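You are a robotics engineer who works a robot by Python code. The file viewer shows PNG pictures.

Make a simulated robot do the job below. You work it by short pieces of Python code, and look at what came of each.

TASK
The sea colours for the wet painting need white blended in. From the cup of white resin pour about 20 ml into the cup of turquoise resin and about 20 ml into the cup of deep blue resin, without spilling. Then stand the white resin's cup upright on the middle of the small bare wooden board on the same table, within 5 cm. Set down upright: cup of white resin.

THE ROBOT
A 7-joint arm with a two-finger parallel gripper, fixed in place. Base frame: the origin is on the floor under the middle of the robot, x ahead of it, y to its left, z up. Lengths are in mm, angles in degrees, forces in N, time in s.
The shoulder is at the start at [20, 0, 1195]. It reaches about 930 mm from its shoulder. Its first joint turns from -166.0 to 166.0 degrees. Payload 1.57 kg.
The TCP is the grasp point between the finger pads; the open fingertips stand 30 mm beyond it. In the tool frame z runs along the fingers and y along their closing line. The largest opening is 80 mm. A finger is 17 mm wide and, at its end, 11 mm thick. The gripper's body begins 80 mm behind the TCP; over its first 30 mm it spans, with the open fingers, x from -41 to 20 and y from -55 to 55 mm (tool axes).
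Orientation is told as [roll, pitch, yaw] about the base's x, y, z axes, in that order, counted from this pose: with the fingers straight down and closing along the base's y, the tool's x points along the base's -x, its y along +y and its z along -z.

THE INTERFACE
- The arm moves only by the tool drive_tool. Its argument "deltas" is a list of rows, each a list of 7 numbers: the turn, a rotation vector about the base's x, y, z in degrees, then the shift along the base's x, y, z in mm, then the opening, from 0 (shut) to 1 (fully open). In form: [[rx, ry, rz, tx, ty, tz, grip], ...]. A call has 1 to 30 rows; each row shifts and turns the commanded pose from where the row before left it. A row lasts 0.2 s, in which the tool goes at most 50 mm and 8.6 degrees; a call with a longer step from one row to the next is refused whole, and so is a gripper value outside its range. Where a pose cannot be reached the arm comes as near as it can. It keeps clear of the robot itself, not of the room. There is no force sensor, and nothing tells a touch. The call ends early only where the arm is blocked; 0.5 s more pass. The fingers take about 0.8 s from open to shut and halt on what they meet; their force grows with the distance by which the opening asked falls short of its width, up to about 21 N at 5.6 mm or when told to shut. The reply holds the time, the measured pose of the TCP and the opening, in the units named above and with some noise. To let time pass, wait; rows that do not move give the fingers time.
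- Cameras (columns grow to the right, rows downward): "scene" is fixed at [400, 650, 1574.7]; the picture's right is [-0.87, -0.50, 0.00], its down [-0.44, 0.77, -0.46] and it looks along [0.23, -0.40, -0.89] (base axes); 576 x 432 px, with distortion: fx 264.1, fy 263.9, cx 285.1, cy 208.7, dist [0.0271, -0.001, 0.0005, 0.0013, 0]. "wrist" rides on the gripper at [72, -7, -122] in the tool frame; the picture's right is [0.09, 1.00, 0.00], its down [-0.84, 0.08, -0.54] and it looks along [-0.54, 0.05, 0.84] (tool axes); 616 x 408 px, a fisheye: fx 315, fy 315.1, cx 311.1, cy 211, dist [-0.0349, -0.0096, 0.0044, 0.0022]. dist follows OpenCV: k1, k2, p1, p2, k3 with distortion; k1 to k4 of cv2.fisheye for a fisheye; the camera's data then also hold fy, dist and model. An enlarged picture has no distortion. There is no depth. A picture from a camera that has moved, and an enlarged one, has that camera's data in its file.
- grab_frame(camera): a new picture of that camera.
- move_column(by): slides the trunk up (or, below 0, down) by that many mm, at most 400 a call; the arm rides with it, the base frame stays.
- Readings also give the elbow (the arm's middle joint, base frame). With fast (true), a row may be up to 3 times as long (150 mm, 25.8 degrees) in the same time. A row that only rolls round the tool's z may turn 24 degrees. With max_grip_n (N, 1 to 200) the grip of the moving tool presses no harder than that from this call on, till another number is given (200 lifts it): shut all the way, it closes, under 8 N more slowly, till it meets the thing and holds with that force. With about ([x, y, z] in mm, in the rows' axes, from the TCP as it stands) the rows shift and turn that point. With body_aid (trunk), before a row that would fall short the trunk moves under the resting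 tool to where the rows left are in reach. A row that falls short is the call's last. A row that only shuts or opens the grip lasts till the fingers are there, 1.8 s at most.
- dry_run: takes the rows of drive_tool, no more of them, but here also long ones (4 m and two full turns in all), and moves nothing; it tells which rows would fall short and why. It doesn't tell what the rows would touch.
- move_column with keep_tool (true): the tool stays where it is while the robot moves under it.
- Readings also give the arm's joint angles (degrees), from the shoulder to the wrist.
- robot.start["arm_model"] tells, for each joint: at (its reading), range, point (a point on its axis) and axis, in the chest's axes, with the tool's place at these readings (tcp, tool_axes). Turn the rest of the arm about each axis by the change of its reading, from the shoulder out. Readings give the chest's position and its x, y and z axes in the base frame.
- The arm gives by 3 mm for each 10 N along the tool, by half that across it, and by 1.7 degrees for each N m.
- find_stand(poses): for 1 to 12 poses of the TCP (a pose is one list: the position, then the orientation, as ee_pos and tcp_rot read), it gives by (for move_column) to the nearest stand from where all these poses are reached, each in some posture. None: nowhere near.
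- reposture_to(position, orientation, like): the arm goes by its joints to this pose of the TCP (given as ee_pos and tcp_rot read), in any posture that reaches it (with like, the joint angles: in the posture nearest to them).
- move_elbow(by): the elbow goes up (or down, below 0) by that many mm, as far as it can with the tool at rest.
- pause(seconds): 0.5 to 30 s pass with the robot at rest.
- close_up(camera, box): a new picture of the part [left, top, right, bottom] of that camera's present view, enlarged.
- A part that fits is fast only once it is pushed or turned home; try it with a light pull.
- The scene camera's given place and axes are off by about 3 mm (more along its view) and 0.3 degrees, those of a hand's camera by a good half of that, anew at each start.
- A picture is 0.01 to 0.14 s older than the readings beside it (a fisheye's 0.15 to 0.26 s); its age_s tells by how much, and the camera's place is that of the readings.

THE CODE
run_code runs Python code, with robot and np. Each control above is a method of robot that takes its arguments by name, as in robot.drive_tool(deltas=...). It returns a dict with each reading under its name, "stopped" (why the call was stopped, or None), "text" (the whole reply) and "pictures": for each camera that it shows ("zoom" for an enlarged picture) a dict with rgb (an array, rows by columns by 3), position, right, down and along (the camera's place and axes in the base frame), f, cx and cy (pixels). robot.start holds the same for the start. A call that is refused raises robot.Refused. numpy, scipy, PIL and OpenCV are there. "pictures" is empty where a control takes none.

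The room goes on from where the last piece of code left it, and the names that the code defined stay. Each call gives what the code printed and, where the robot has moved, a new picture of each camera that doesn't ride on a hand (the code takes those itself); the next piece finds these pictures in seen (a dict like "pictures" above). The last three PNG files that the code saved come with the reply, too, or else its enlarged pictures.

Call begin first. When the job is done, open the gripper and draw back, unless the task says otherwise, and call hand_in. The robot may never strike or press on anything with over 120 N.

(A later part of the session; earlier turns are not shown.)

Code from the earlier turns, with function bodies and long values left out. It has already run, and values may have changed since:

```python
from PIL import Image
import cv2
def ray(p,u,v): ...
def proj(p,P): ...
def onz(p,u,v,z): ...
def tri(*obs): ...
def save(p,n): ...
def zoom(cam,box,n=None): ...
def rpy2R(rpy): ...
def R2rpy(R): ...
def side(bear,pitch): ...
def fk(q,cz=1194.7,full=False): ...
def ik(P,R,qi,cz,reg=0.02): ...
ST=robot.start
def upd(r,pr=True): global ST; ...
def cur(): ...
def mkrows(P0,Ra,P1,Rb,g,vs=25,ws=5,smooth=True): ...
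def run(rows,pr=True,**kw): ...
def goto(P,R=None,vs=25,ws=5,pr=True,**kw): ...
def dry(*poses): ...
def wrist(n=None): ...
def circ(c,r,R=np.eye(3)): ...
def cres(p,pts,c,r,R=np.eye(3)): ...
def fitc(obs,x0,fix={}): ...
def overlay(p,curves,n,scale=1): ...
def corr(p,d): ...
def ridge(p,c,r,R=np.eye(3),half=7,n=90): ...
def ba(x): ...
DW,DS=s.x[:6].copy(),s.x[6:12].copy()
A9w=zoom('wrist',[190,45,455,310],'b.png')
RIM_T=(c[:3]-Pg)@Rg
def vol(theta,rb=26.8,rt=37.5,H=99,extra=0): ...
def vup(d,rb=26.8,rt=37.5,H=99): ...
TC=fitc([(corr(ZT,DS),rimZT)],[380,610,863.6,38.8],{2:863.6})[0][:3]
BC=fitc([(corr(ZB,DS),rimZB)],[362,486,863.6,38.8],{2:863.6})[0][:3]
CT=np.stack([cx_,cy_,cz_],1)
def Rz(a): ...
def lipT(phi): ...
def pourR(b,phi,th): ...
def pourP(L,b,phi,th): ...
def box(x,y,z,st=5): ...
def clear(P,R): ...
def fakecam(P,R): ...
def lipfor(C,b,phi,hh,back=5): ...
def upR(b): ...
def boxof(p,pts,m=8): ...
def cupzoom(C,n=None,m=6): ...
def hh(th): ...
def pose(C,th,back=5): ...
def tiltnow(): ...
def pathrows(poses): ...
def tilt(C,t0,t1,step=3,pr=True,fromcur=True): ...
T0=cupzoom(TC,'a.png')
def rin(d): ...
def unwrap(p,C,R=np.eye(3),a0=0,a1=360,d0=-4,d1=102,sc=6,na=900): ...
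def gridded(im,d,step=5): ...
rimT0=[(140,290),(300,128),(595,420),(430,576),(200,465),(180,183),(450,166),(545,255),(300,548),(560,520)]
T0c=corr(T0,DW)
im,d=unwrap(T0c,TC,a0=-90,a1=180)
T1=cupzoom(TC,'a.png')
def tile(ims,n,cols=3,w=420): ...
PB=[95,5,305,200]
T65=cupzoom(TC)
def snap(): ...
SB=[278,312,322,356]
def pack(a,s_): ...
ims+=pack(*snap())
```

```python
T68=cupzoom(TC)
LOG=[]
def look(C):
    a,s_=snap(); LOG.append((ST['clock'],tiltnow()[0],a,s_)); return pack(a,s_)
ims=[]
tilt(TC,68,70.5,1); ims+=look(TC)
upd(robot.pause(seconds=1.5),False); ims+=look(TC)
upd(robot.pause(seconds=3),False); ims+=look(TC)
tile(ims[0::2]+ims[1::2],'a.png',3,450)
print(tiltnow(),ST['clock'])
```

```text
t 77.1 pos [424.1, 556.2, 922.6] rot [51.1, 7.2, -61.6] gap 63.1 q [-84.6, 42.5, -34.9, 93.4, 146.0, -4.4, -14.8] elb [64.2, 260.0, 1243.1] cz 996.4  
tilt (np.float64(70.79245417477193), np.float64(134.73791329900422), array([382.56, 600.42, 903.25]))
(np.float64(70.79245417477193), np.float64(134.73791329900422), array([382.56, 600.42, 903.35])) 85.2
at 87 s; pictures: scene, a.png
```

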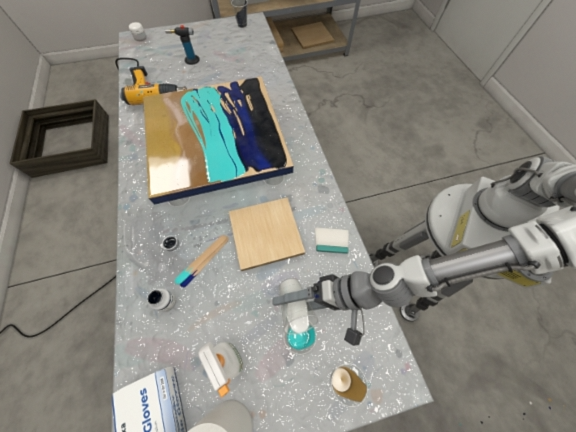

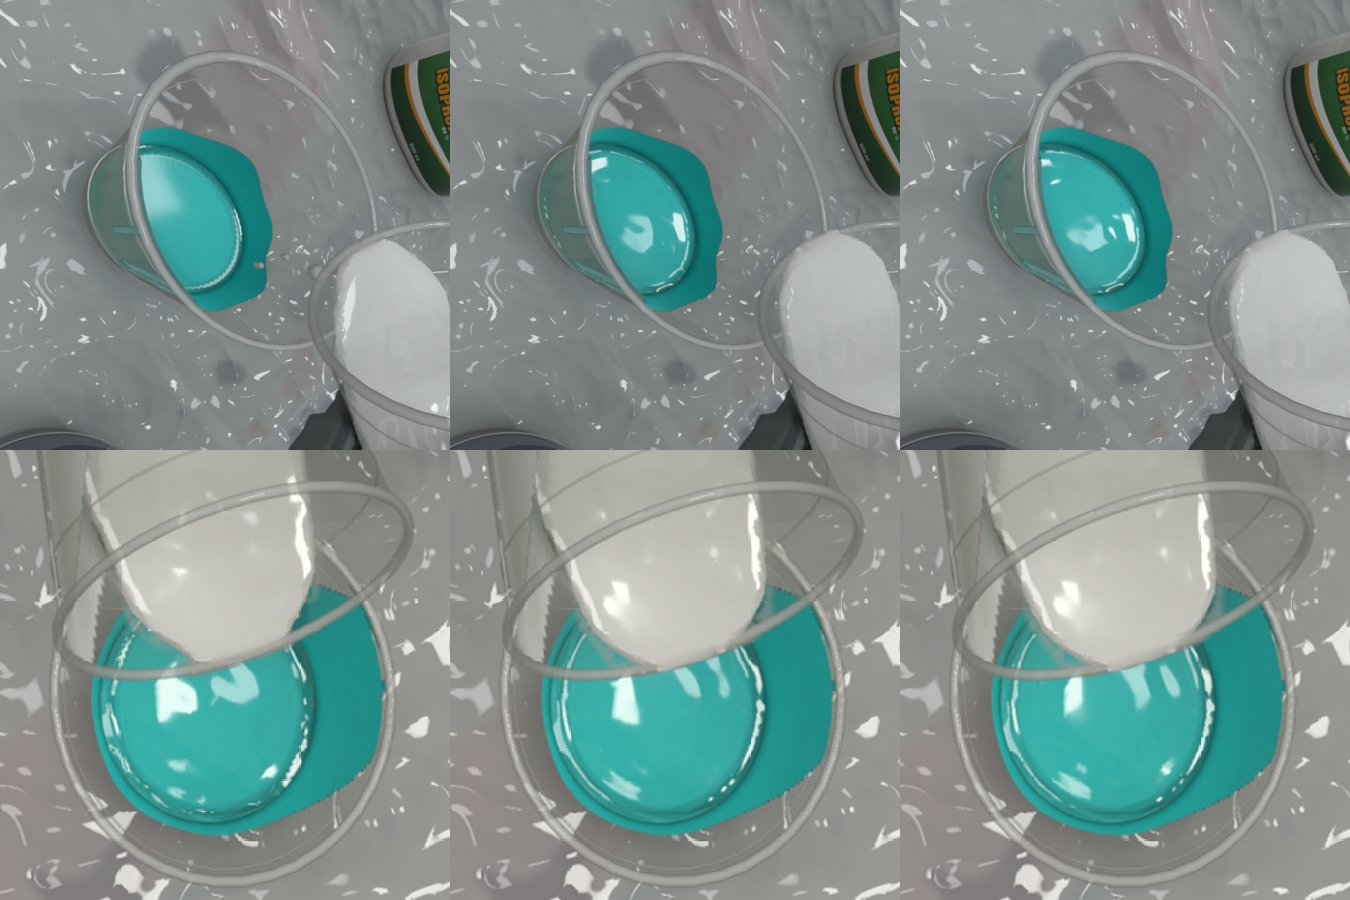

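```python
TC2=np.array([380.6,604.5,864.2])
def strip(p,C,a0=-10,a1=110,d0=45,d1=95,sc=8,na=300):
    im,d=unwrap(corr(p,DW),C,a0=a0,a1=a1,d0=d0,d1=d1,sc=sc,na=na);return im,d
def levelT(p,C=TC2):
    im,d=strip(p,C);f=im.astype(np.float32)
    sat=cv2.GaussianBlur(f[...,1]-f[...,0],(0,0),1.5)
    cols=slice(60,260)
    thr=np.median(sat[(d>68)&(d<72)][:,cols])/2
    edge=np.array([d[np.argmax(sat[:,j]>thr)] for j in range(60,260)]).mean()
    g=cv2.GaussianBlur(np.median(f[:,110:210,1],1)[:,None],(0,0),2)[:,0]
    m=(d>66)&(d<88); dk=d[m][np.argmin(g[m])]
    gr=np.gradient(g);m2=(d>dk)&(d<dk+4);up=d[m2][np.argmax(gr[m2])]
    return round(edge,2),round(dk,2),round(up,2),round(dk-edge,2),round(up-edge,2)
upd(robot.pause(seconds=2),False)
T70=cupzoom(TC)
ims=[]
for nm,p in [('T0',T0),('T1',T1),('65',T65),('68',T68),('70',T70)]:
    print(nm,levelT(p)); ims.append(gridded(*strip(p,TC2)))
Image.fromarray(np.hstack(ims)).save('a.png')
```

```text
T0 (np.float64(58.76), np.float64(83.25), np.float64(85.12), np.float64(24.49), np.float64(26.37))
T1 (np.float64(56.92), np.float64(81.0), np.float64(84.88), np.float64(24.08), np.float64(27.96))
65 (np.float64(55.76), np.float64(79.75), np.float64(83.62), np.float64(23.99), np.float64(27.87))
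68 (np.float64(57.25), np.float64(81.5), np.float64(85.38), np.float64(24.25), np.float64(28.13))
70 (np.float64(57.69), np.float64(80.0), np.float64(80.88), np.float64(22.31), np.float64(23.18))
at 93 s; pictures: scene, a.png
```

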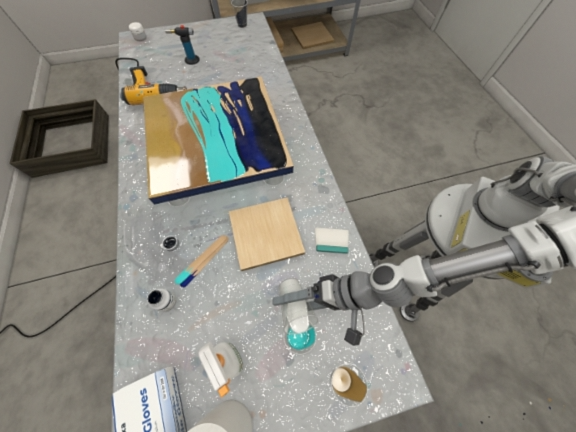

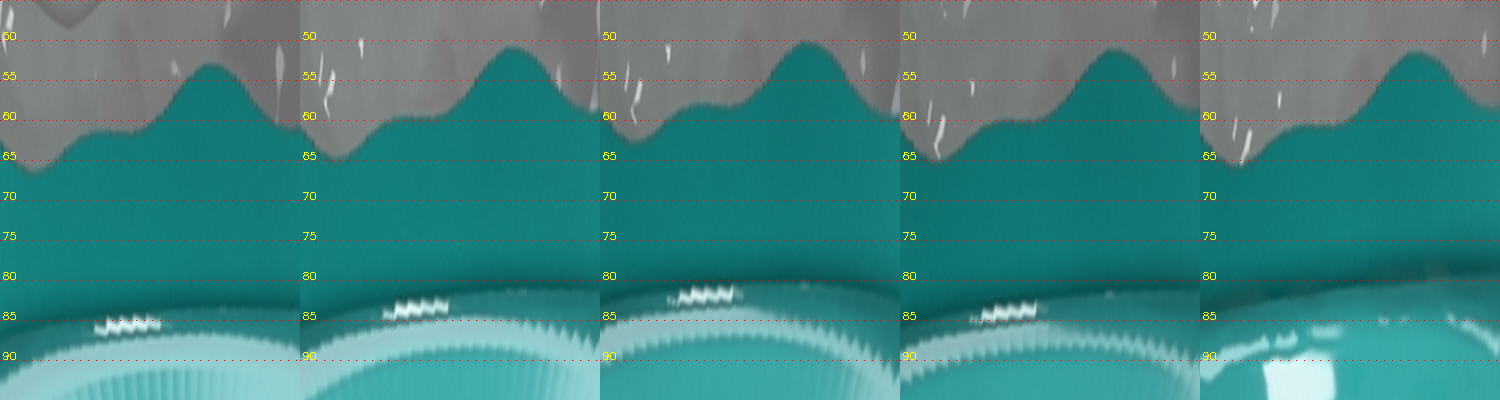

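```python
ims=[];st=[gridded(*strip(T68,TC2))]
tilt(TC,70.8,72.5,1); ims+=look(TC)
for k in range(3):
    upd(robot.pause(seconds=2),False); p=cupzoom(TC); print(ST['clock'],np.array(levelT(p))); st.append(gridded(*strip(p,TC2)))
    if k!=1: ims+=look(TC)
T72=p
tile(ims[0::2]+ims[1::2],'a.png',3,450)
Image.fromarray(np.hstack(st)).save('b.png')
print(tiltnow(),ST['clock'])
```

```text
t 97.3 pos [425.1, 557.3, 924.4] rot [52.0, 5.6, -61.5] gap 63.1 q [-87.1, 43.7, -37.8, 93.4, 145.7, -4.4, -14.0] elb [58.3, 264.4, 1239.2] cz 996.4  
tilt (np.float64(72.57954735358153), np.float64(134.87253189321223), array([384.11, 601.17, 903.18]))
101.1 [58.83 79.88 80.75 21.04 21.92]
103.1 [58.82 79.88 80.75 21.06 21.93]
105.1 [58.84 79.88 80.75 21.04 21.91]
(np.float64(72.57954735358153), np.float64(134.87253189321223), array([384.21, 601.07, 903.08])) 105.1
at 105 s; pictures: scene, a.png, b.png
```

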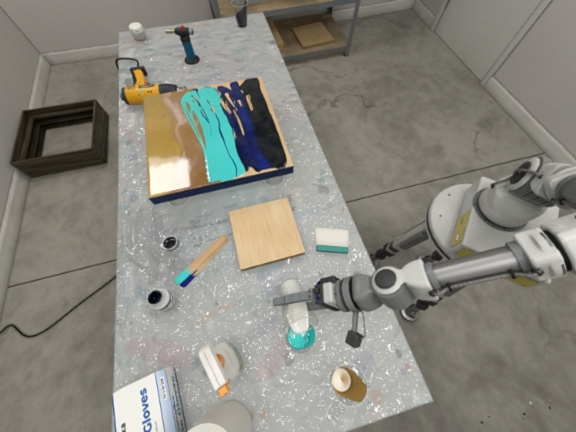

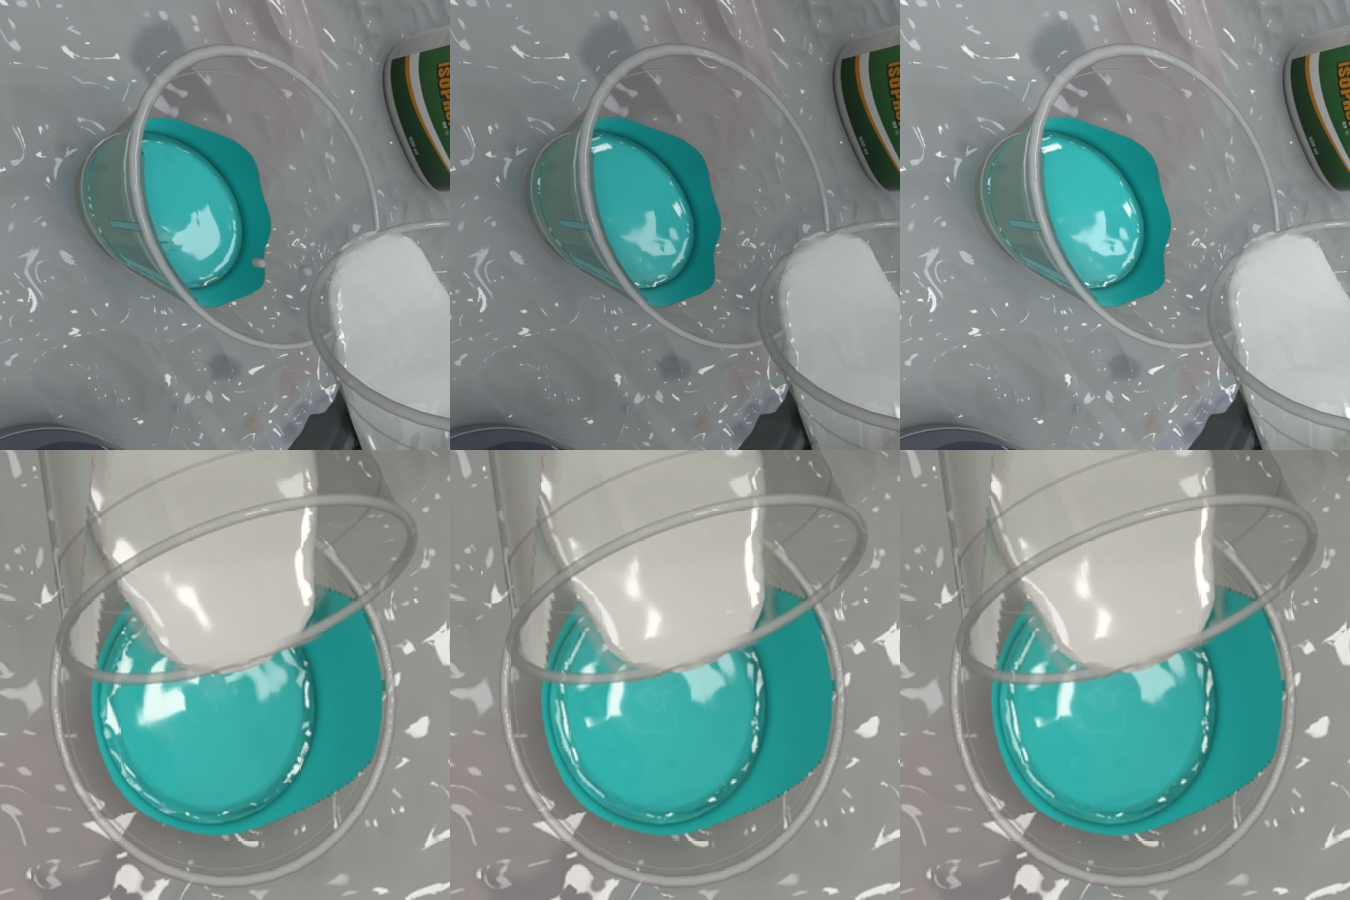

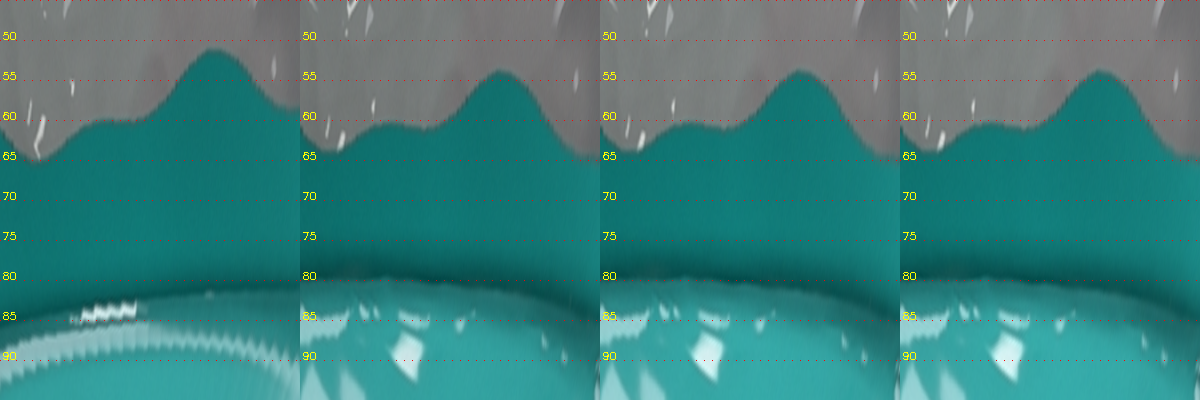

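```python
Zc=zoom('wrist',[190,20,400,310],'c.png')
tilt(TC,72.5,60,2)
upd(robot.pause(seconds=2),False)
T1b=cupzoom(TC); print(np.array(levelT(T1b)))
tilt(TC,60,50,2)
upd(robot.pause(seconds=2),False)
T0b=cupzoom(TC); print(np.array(levelT(T0b)))
tile([T1['rgb'],T1b['rgb'],T0['rgb'],T0b['rgb']],'a.png',2,616)
tilt(TC,50,0,3)
upd(robot.pause(seconds=3),False)
U1=zoom('wrist',[190,45,455,310])
tile([A9w['rgb'],U1['rgb']],'b.png',2,616)
```

```text
t 106.9 pos [424.3, 554.3, 921.0] rot [47.8, 17.6, -61.7] gap 63.1 q [-73.6, 38.2, -22.8, 95.4, 145.6, 0.2, -14.4] elb [101.4, 234.7, 1258.6] cz 996.4  
tilt (np.float64(59.906540394253945), np.float64(135.2992223268939), array([380.45, 599.86, 913.45]))
[56.78 76.62 77.75 19.84 20.97]
t 110.7 pos [427.7, 554.9, 929.8] rot [44.8, 27.0, -63.5] gap 63.1 q [-61.4, 35.4, -9.2, 96.0, 144.5, 2.0, -12.7] elb [136.2, 204.1, 1271.4] cz 996.4  
tilt (np.float64(50.10867244042079), np.float64(134.7819212409341), array([384.13, 601.22, 933.12]))
[59.95 80.25 84.12 20.3  24.18]
t 117.0 pos [408.2, 571.6, 943.2] rot [-0.2, 70.3, -100.4] gap 63.3 q [-18.9, 45.8, 37.7, 99.3, 128.2, 23.2, 12.2] elb [271.5, 110.3, 1229.3] cz 996.6  
tilt (np.float64(0.1999999999925229), np.float64(-100.4000000000002), array([382.44, 599.74, 994.18]))
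at 120 s; pictures: scene, c.png, a.png, b.png
```

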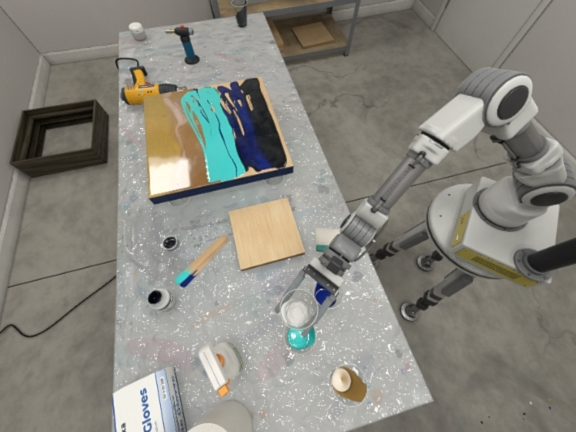

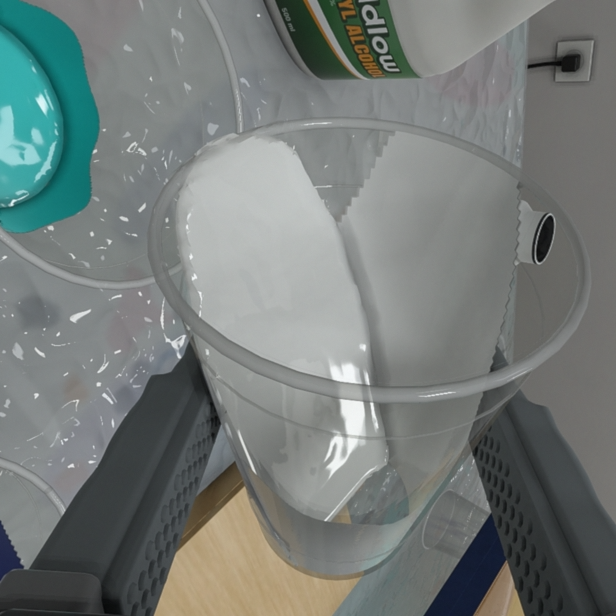

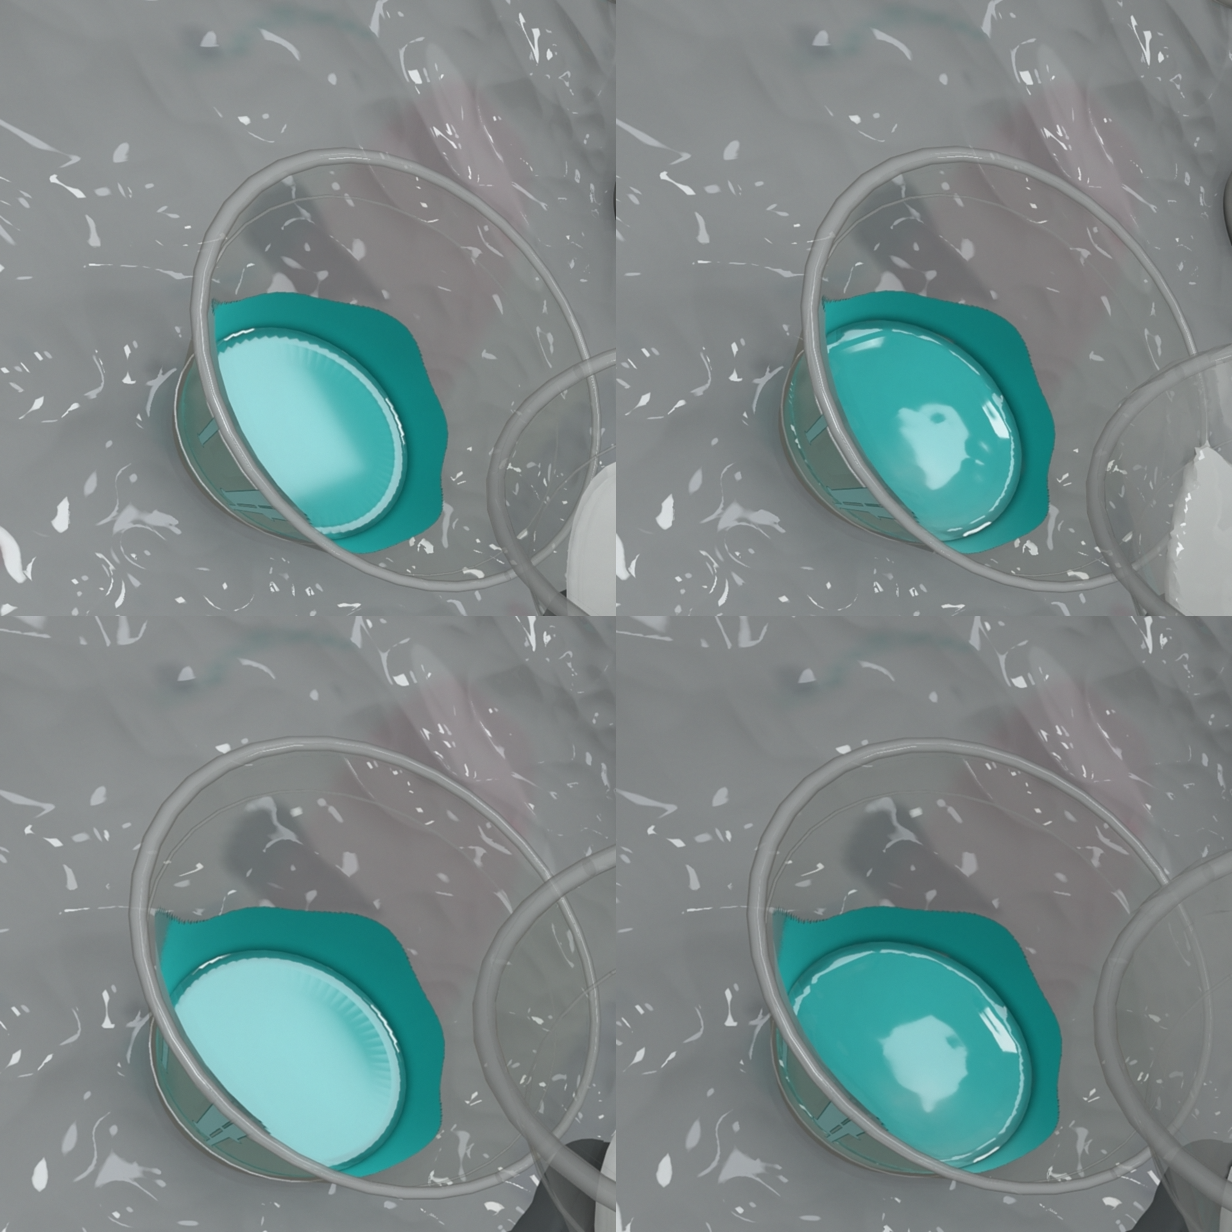

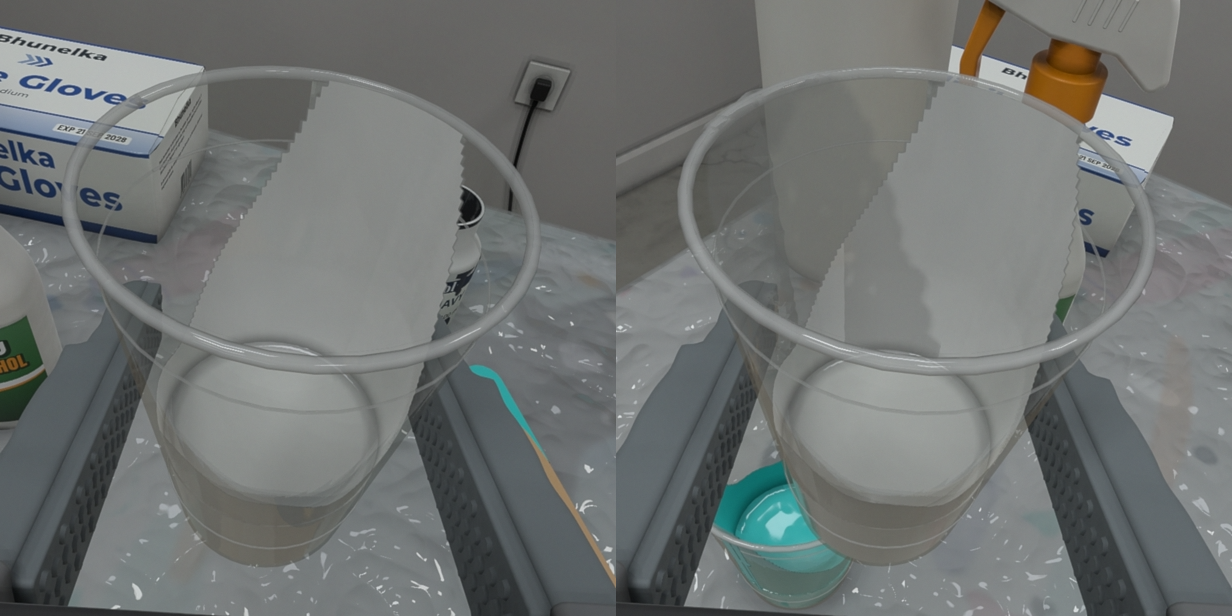

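```python
def incam(p):
    q=dict(p);f=fakecam(np.zeros(3),np.eye(3))
    for k in ('position','right','down','along'): q[k]=f[k]
    return corr(q,DW)
def wstrip(p,a0=-100,a1=100,d0=55,d1=100,sc=8,na=500): return unwrap(incam(p),RIM_T,CT,a0,a1,d0,d1,sc,na)
def enh(im):
    g=im.astype(np.float32).mean(2);lo,hi=np.percentile(g,[1,99]);return np.repeat(np.clip((g-lo)/(hi-lo)*255,0,255).astype(np.uint8)[...,None],3,2)
o=[]
for p in (A9w,U1):
    im,d=wstrip(p);o.append(gridded(enh(im),d))
Image.fromarray(np.hstack(o)).save('a.png')
tile([enh(cv2.resize(p['rgb'][310:540,150:400],None,fx=2.5,fy=2.5,interpolation=cv2.INTER_CUBIC)) for p in (A9w,U1)],'b.png',2,625)
```

```text
at 120 s; pictures: a.png, b.png
```

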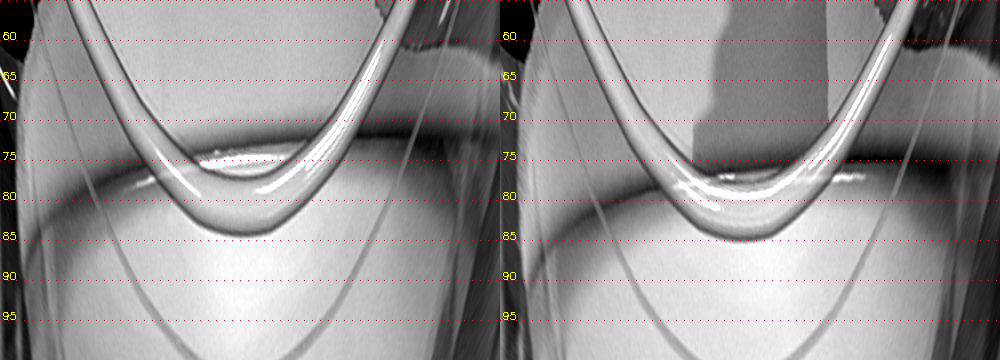

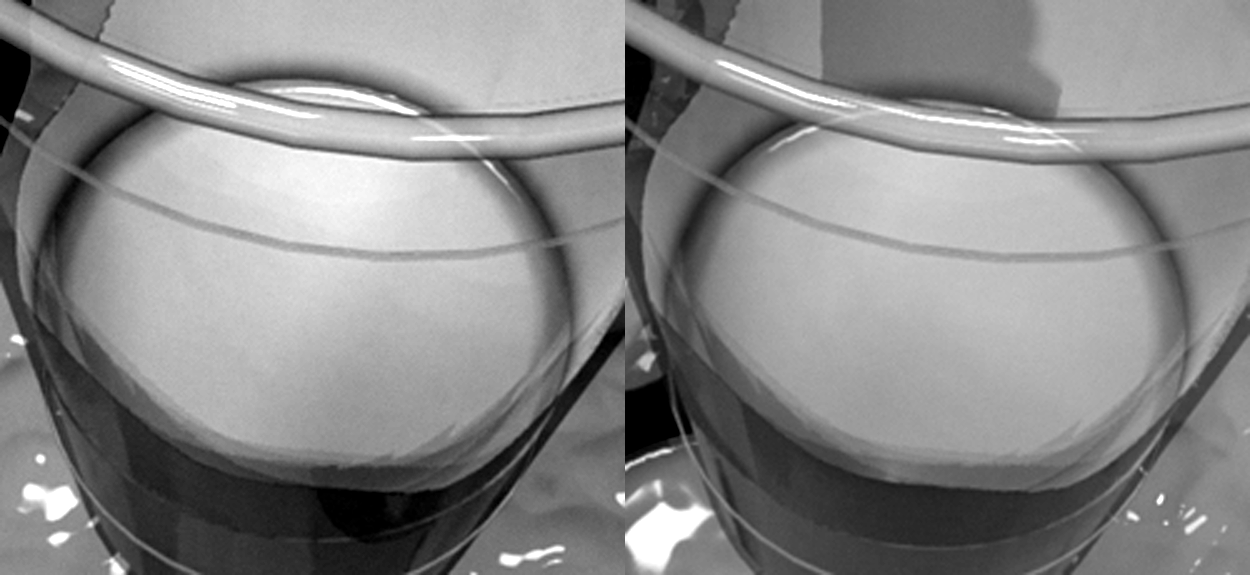

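```python
def pour(C,th,hold=4):
    ims=[]
    tilt(C,60,69,1.5,pr=False)
    tilt(C,69,th,0.7); ims+=look(C)
    upd(robot.pause(seconds=hold),False); ims+=look(C); print('held',tiltnow())
    tilt(C,th,60,1.5,pr=False)
    upd(robot.pause(seconds=3),False); ims+=look(C)
    tile(ims[0::2]+ims[1::2],'a.png',3,450)
tilt(TC,0,60,3)
upd(robot.pause(seconds=1),False)
print(np.array(levelT(cupzoom(TC))))
pour(TC,74.5)
T1c=cupzoom(TC); print(np.array(levelT(T1c)))
Image.fromarray(np.hstack([gridded(*strip(p,TC2)) for p in (T1,T1b,T1c)])).save('b.png')
```

```text
t 124.9 pos [425.6, 554.9, 924.1] rot [48.0, 17.3, -62.3] gap 63.1 q [-74.2, 38.3, -23.4, 95.1, 138.2, -0.5, -6.5] elb [101.2, 233.9, 1260.1] cz 996.6  
tilt (np.float64(60.249209210491586), np.float64(134.69379063397434), array([382.32, 600.93, 916.17]))
[57.67 77.75 78.5  20.08 20.83]
t 130.1 pos [422.3, 556.2, 922.8] rot [52.1, 3.7, -61.2] gap 63.1 q [-86.2, 43.2, -35.9, 93.1, 135.3, -6.4, -6.0] elb [57.4, 266.7, 1236.0] cz 996.6  
tilt (np.float64(74.43113470633222), np.float64(135.03479893794272), array([381.48, 599.23, 899.64]))
held (np.float64(74.43113470633222), np.float64(135.03479893794272), array([381.58, 599.23, 899.64]))
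[58.08 76.38 77.12 18.3  19.05]
at 145 s; pictures: scene, a.png, b.png
```

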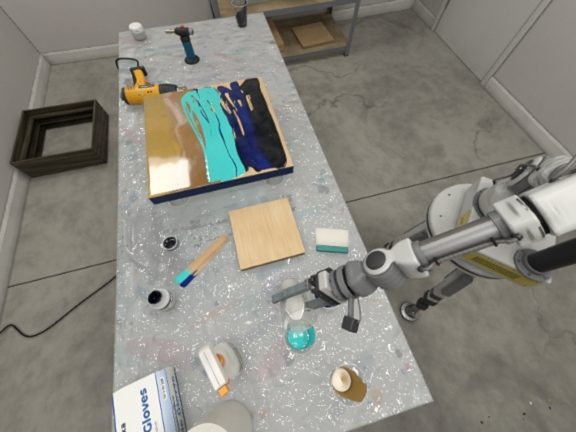

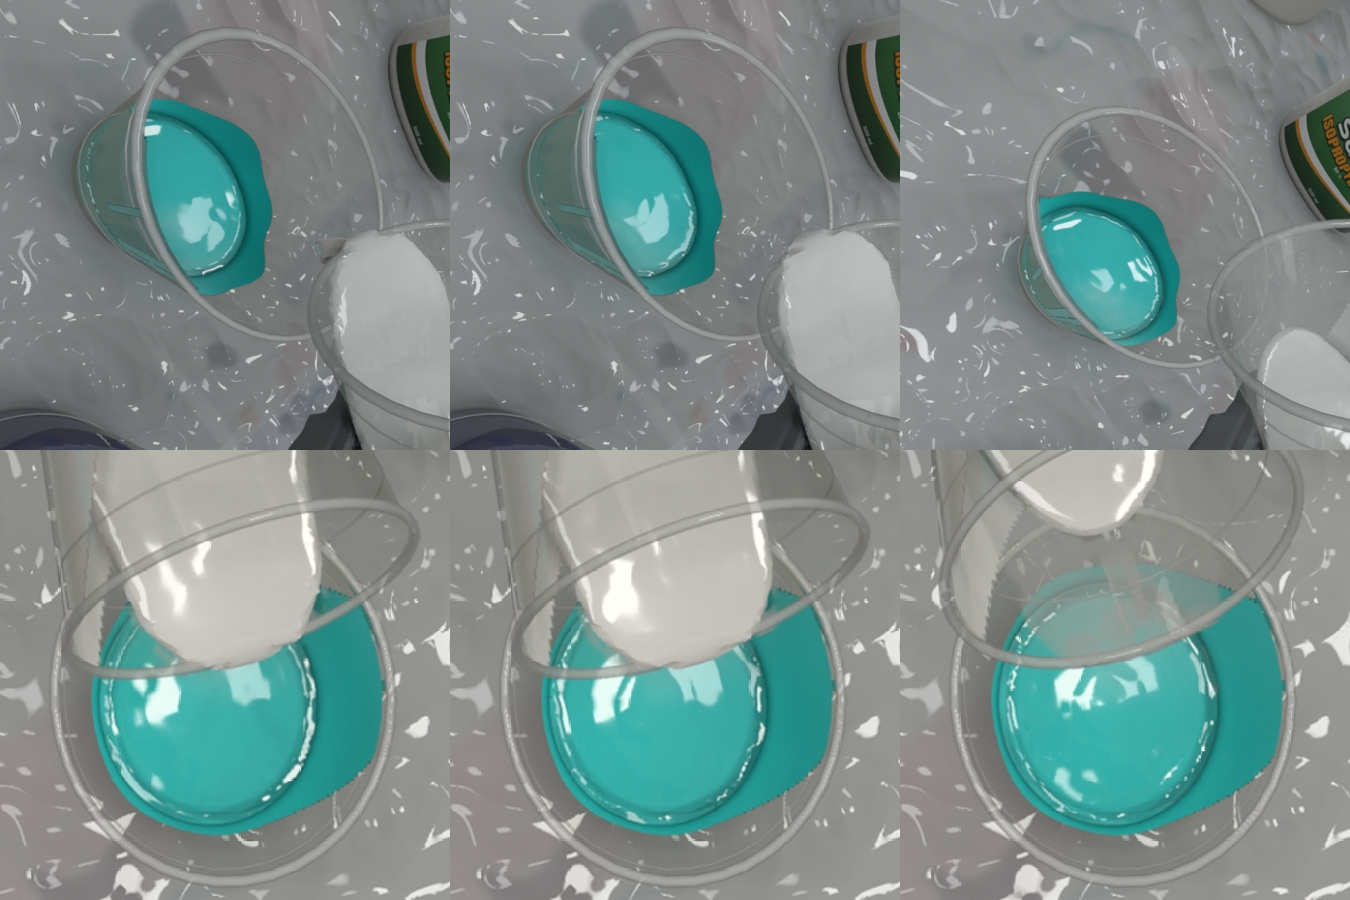

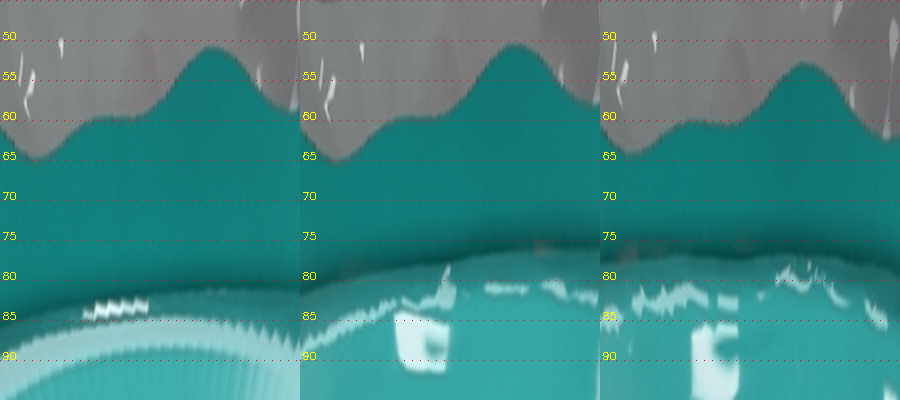

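```python
pour(TC,76.4)
T1d=cupzoom(TC); print(np.array(levelT(T1d)))
tilt(TC,60,50,2,pr=False)
upd(robot.pause(seconds=2),False)
T0d=cupzoom(TC); print(np.array(levelT(T0d)))
tilt(TC,50,0,3)
upd(robot.pause(seconds=3),False)
U2=zoom('wrist',[190,45,455,310])
Image.fromarray(np.hstack([gridded(*strip(p,TC2)) for p in (T1,T1d,T0,T0d)])).save('b.png')
o=[]
for p in (A9w,U1,U2):
    im,d=wstrip(p);o.append(gridded(enh(im),d))
Image.fromarray(np.hstack(o)).save('c.png')
```

```text
t 152.4 pos [423.5, 559.2, 923.3] rot [53.1, 2.0, -61.3] gap 63.1 q [-88.3, 44.8, -38.5, 92.4, 137.1, -7.0, -7.2] elb [49.5, 271.1, 1232.9] cz 996.2  
tilt (np.float64(76.3428759704845), np.float64(135.01086594070185), array([383.5 , 601.91, 898.19]))
held (np.float64(76.3428759704845), np.float64(135.01086594070185), array([383.5 , 601.91, 898.39]))
[56.06 70.62 72.   14.56 15.94]
[59.34 74.25 75.5  14.91 16.16]
t 171.9 pos [408.3, 571.9, 942.5] rot [-0.6, 70.3, -100.4] gap 62.7 q [-20.1, 45.4, 36.0, 99.1, 127.2, 24.1, 14.1] elb [270.3, 112.3, 1227.8] cz 996.2  
tilt (np.float64(0.24157488375567693), np.float64(-66.09501063645133), array([382.47, 599.85, 993.56]))
at 175 s; pictures: scene, a.png, b.png, c.png
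```

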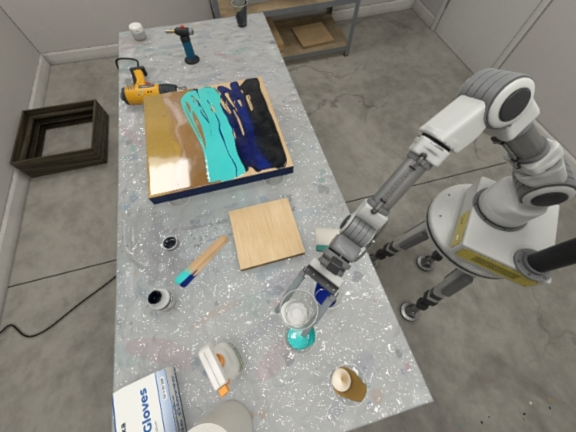

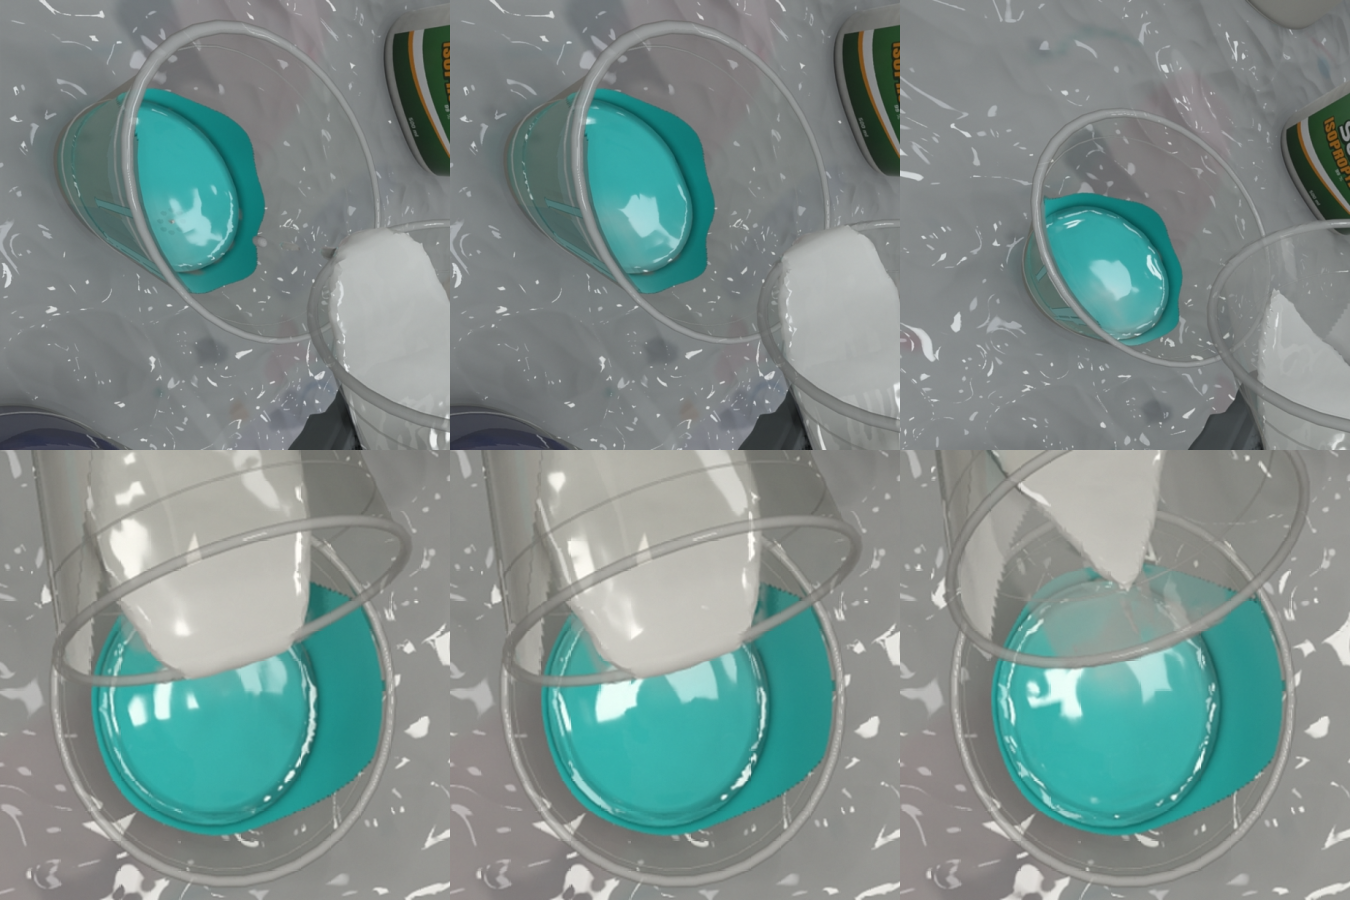

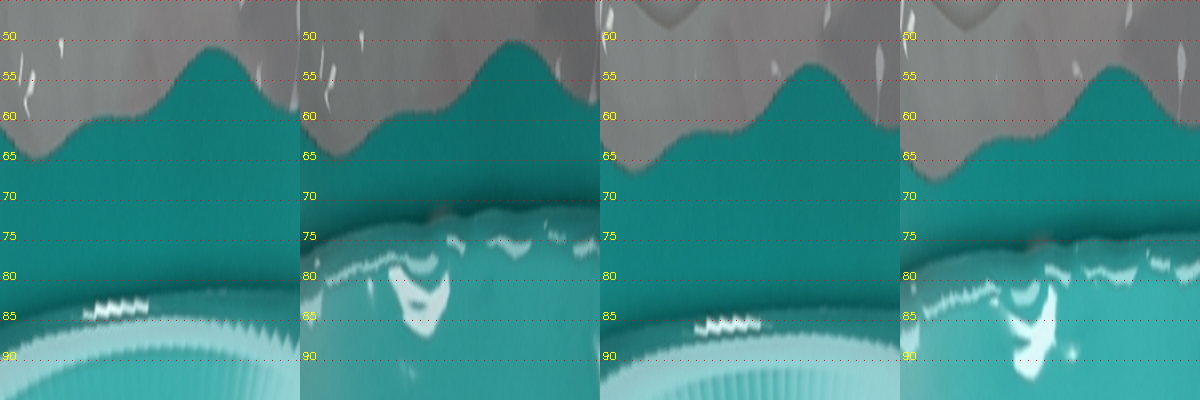

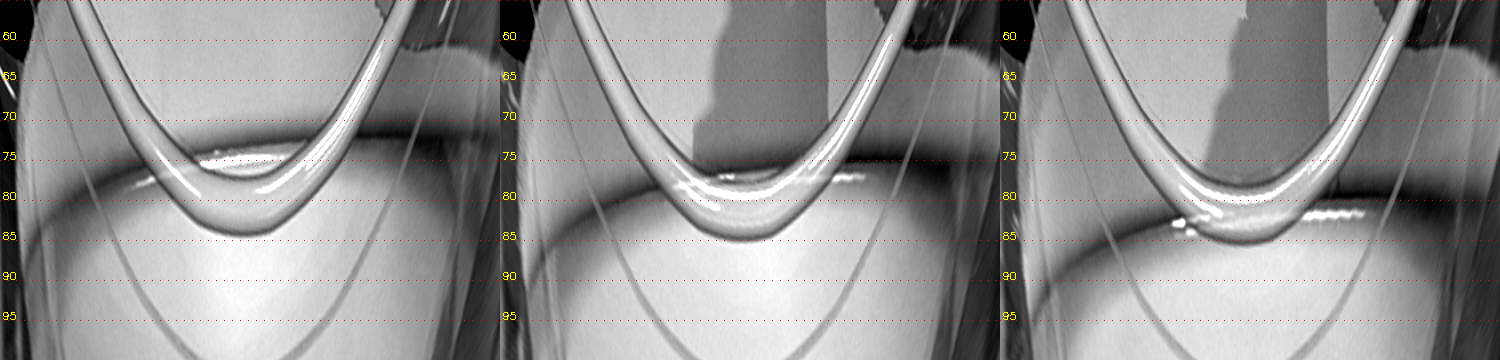

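```python
ZT1=zoom('scene',[255,290,345,380])
goto(*pose(BC,0),vs=12,ws=3)
tilt(BC,0,50,2.5)
upd(robot.pause(seconds=1.5),False)
B50=cupzoom(BC)
tilt(BC,50,60,2)
upd(robot.pause(seconds=1.5),False)
B60=cupzoom(BC)
tile([B50['rgb'],B60['rgb']],'a.png',2,616)
Zs=zoom('scene',[285,255,375,350],'b.png')
Wp=wrist('w.png')
```

```text
t 178.3 pos [392.0, 448.7, 941.9] rot [0.5, 70.0, -99.5] gap 62.7 q [-6.6, 34.5, 35.2, 119.2, 121.7, 35.5, 15.1] elb [240.4, 45.1, 1277.7] cz 996.2  
t 182.8 pos [409.6, 429.2, 930.9] rot [44.7, 27.0, -63.5] gap 62.7 q [-51.8, 22.2, -6.4, 119.2, 154.5, 13.2, -30.6] elb [129.6, 128.8, 1315.7] cz 996.3  
tilt (np.float64(50.08074091495667), np.float64(134.75656253118058), array([365.99, 475.49, 934.25]))
t 185.7 pos [410.0, 430.3, 921.4] rot [48.1, 17.6, -62.3] gap 62.7 q [-75.6, 26.2, -30.4, 119.1, 160.9, 13.3, -35.2] elb [84.1, 174.9, 1307.5] cz 996.5  
tilt (np.float64(59.99030371158513), np.float64(134.76669557536195), array([366.74, 476.4 , 913.76]))
at 187 s; pictures: scene, a.png, b.png, w.png
```

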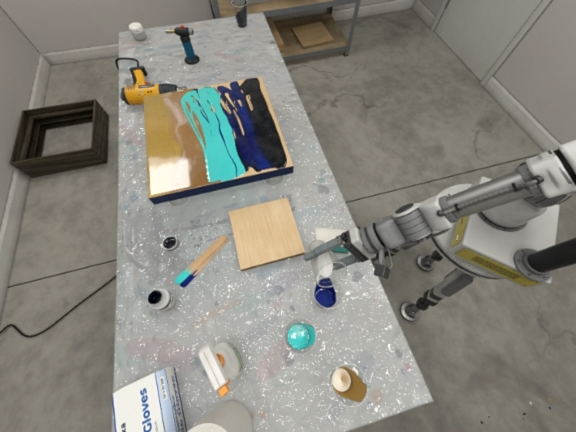

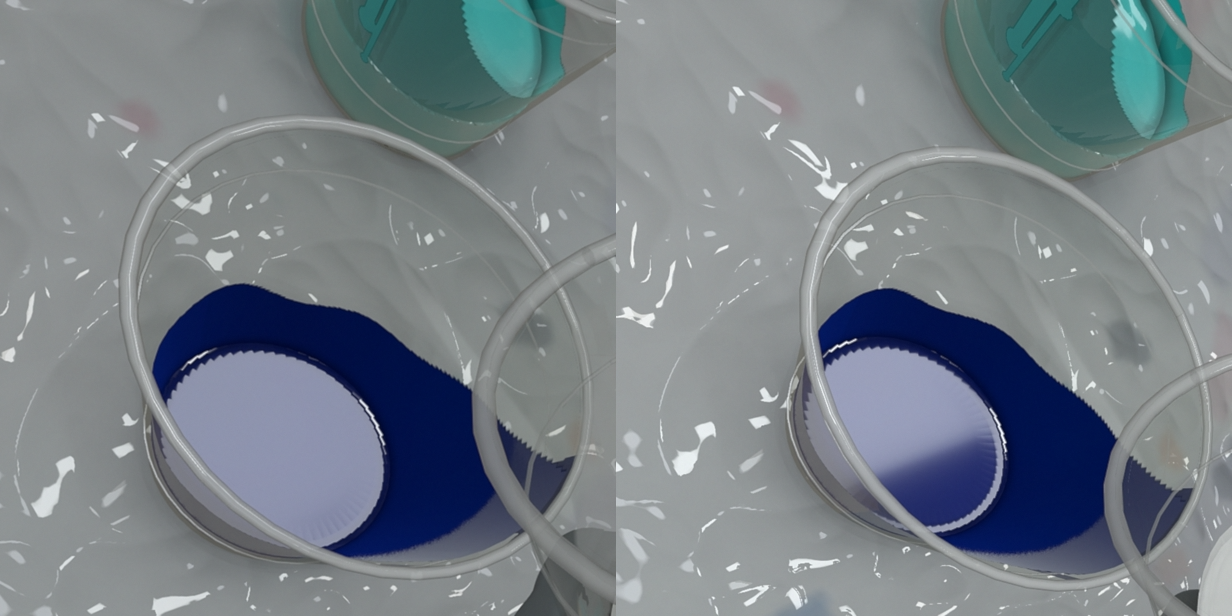

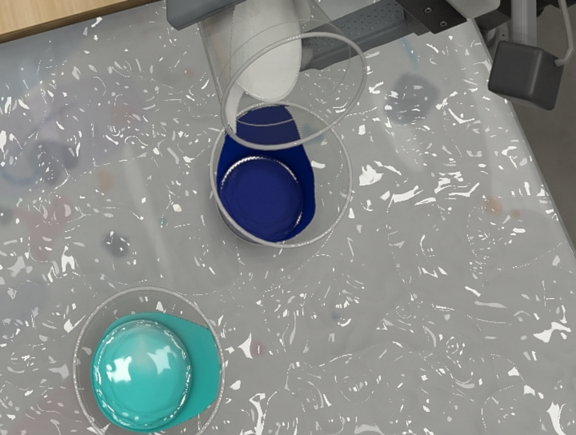

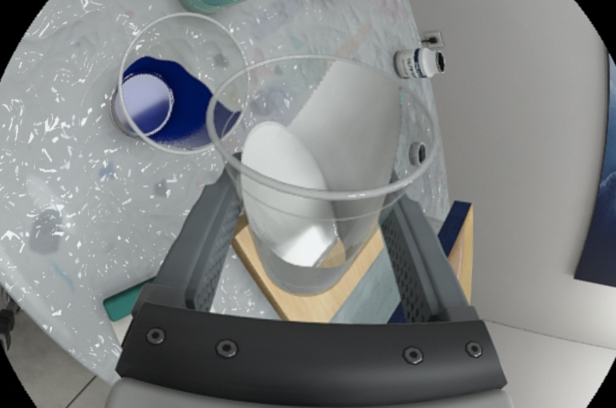

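```python
ps=[pose(BC,t) for t in np.linspace(60,87,19)];ps[0]=cur()
print(robot.dry_run(deltas=[[float(x) for x in r] for r in pathrows(ps)])['text'])
q=np.array(ST['joint angles'])
for t in (65,70,75,80,85):
    P,R=pose(BC,t);q,e=ik(P,R,q,996.5,0.05);print(t,q.round(1),round(e,2),clear(P,R))
rimB50=[(128,290),(300,123),(586,420),(420,570),(190,460),(170,180),(440,160),(535,250),(290,540),(550,515)]
print(fitc([(corr(B50,DW),rimB50)],[*BC,38.8],{3:38.8}))
BC2=fitc([(corr(B50,DW),rimB50)],[*BC,38.8],{3:38.8})[0][:3]
def bstrip(p):
    im,d=strip(p,BC2);return np.clip((im/255.)**0.6*255,0,255).astype(np.uint8),d
Image.fromarray(np.hstack([gridded(*bstrip(p)) for p in (B50,B60)])).save('b.png')
```

```text
every row is in reach
65 [-83.8  28.4 -38.3 119.1 164.   12.4 -38.3] 0.03 {'fing': (10, 'B'), 'body': (87, 'B'), 'cam': (121, 'B'), 'cup': (31, 'B')}
70 [-92.1  31.9 -46.9 118.8 164.   11.5 -37.3] 0.03 {'fing': (11, 'B'), 'body': (84, 'B'), 'cam': (116, 'B'), 'cup': (30, 'B')}
75 [-98.6  35.7 -53.5 118.4 164.   10.3 -36.5] 0.02 {'fing': (14, 'B'), 'body': (82, 'B'), 'cam': (112, 'B'), 'cup': (30, 'B')}
80 [-103.8   39.7  -58.8  117.9  164.     8.9  -35.9] 0.01 {'fing': (16, 'B'), 'body': (80, 'B'), 'cam': (108, 'B'), 'cup': (30, 'B')}
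85 [-108.    43.7  -63.   117.3  164.     7.3  -35.5] 0.01 {'fing': (19, 'B'), 'body': (78, 'B'), 'cam': (103, 'B'), 'cup': (28, 'B')}
(array([362.5 , 482.72, 863.37,  38.8 ]), 0.34)
at 187 s; pictures: scene, b.png
```

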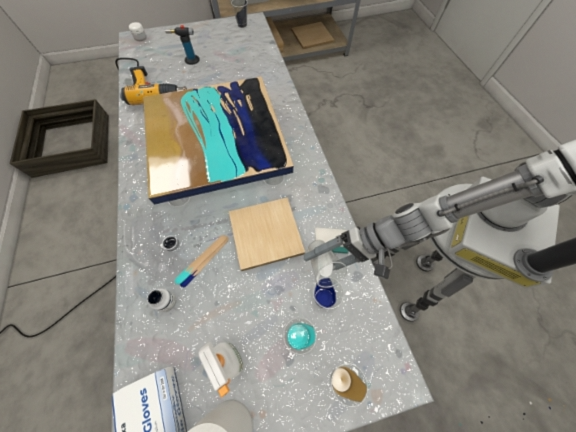

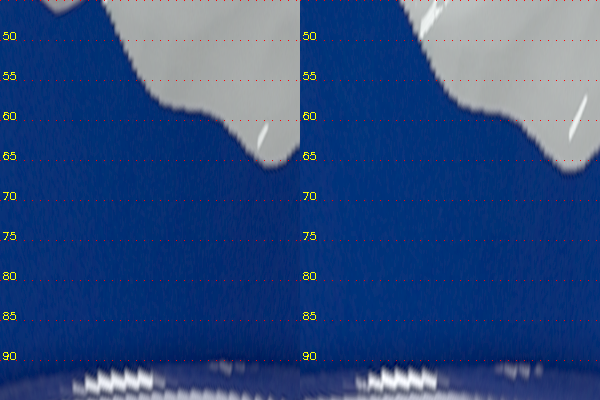

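```python
BC=BC2.copy()
SB=[304,268,348,312]
def pour(C,th,t1,hold=4):
    ims=[]
    tilt(C,60,t1,1.5,pr=True); 
    if ST['stopped']: return
    upd(robot.pause(seconds=0.5),False)
    tilt(C,t1,th,0.5); ims+=look(C)
    upd(robot.pause(seconds=hold),False); ims+=look(C); print('held',tiltnow())
    tilt(C,th,60,1.5,pr=False)
    upd(robot.pause(seconds=3),False); ims+=look(C)
    tile(ims[0::2]+ims[1::2],'a.png',3,450)
pour(BC,79.5,74)
B60b=cupzoom(BC)
tilt(BC,60,0,3)
upd(robot.pause(seconds=3),False)
U3=zoom('wrist',[190,45,455,310])
Image.fromarray(np.hstack([gridded(*bstrip(p)) for p in (B60,B60b)])).save('b.png')
o=[]
for p in (A9w,U2,U3):
    im,d=wstrip(p);o.append(gridded(enh(im),d))
Image.fromarray(np.hstack(o)).save('c.png')
```

```text
t 189.5 pos [407.2, 436.1, 924.9] rot [51.9, 4.1, -61.0] gap 62.7 q [-99.1, 36.4, -54.9, 117.6, 151.8, 10.6, -23.6] elb [9.5, 231.4, 1275.5] cz 996.4  
tilt (np.float64(73.99130613914087), np.float64(135.22584188860733), array([366.07, 479.08, 902.19]))
t 193.2 pos [404.1, 438.6, 924.3] rot [53.4, -0.9, -61.2] gap 62.7 q [-104.7, 41.4, -60.6, 117.1, 150.0, 9.4, -20.2] elb [-12.0, 251.8, 1257.8] cz 996.6  
tilt (np.float64(79.21096468314639), np.float64(134.99453256575606), array([364.8 , 480.13, 896.28]))
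held (np.float64(79.21096468314639), np.float64(134.99453256575606), array([365.  , 479.93, 896.28]))
t 210.8 pos [391.9, 448.9, 942.3] rot [-0.3, 70.4, -100.2] gap 63.0 q [-56.0, 31.9, -24.5, 119.3, 123.2, 60.2, 35.2] elb [152.4, 172.9, 1288.5] cz 996.3  
tilt (np.float64(0.30189702466613627), np.float64(-93.72628627124188), array([366.01, 476.82, 993.34]))
at 214 s; pictures: scene, a.png, b.png, c.png
```

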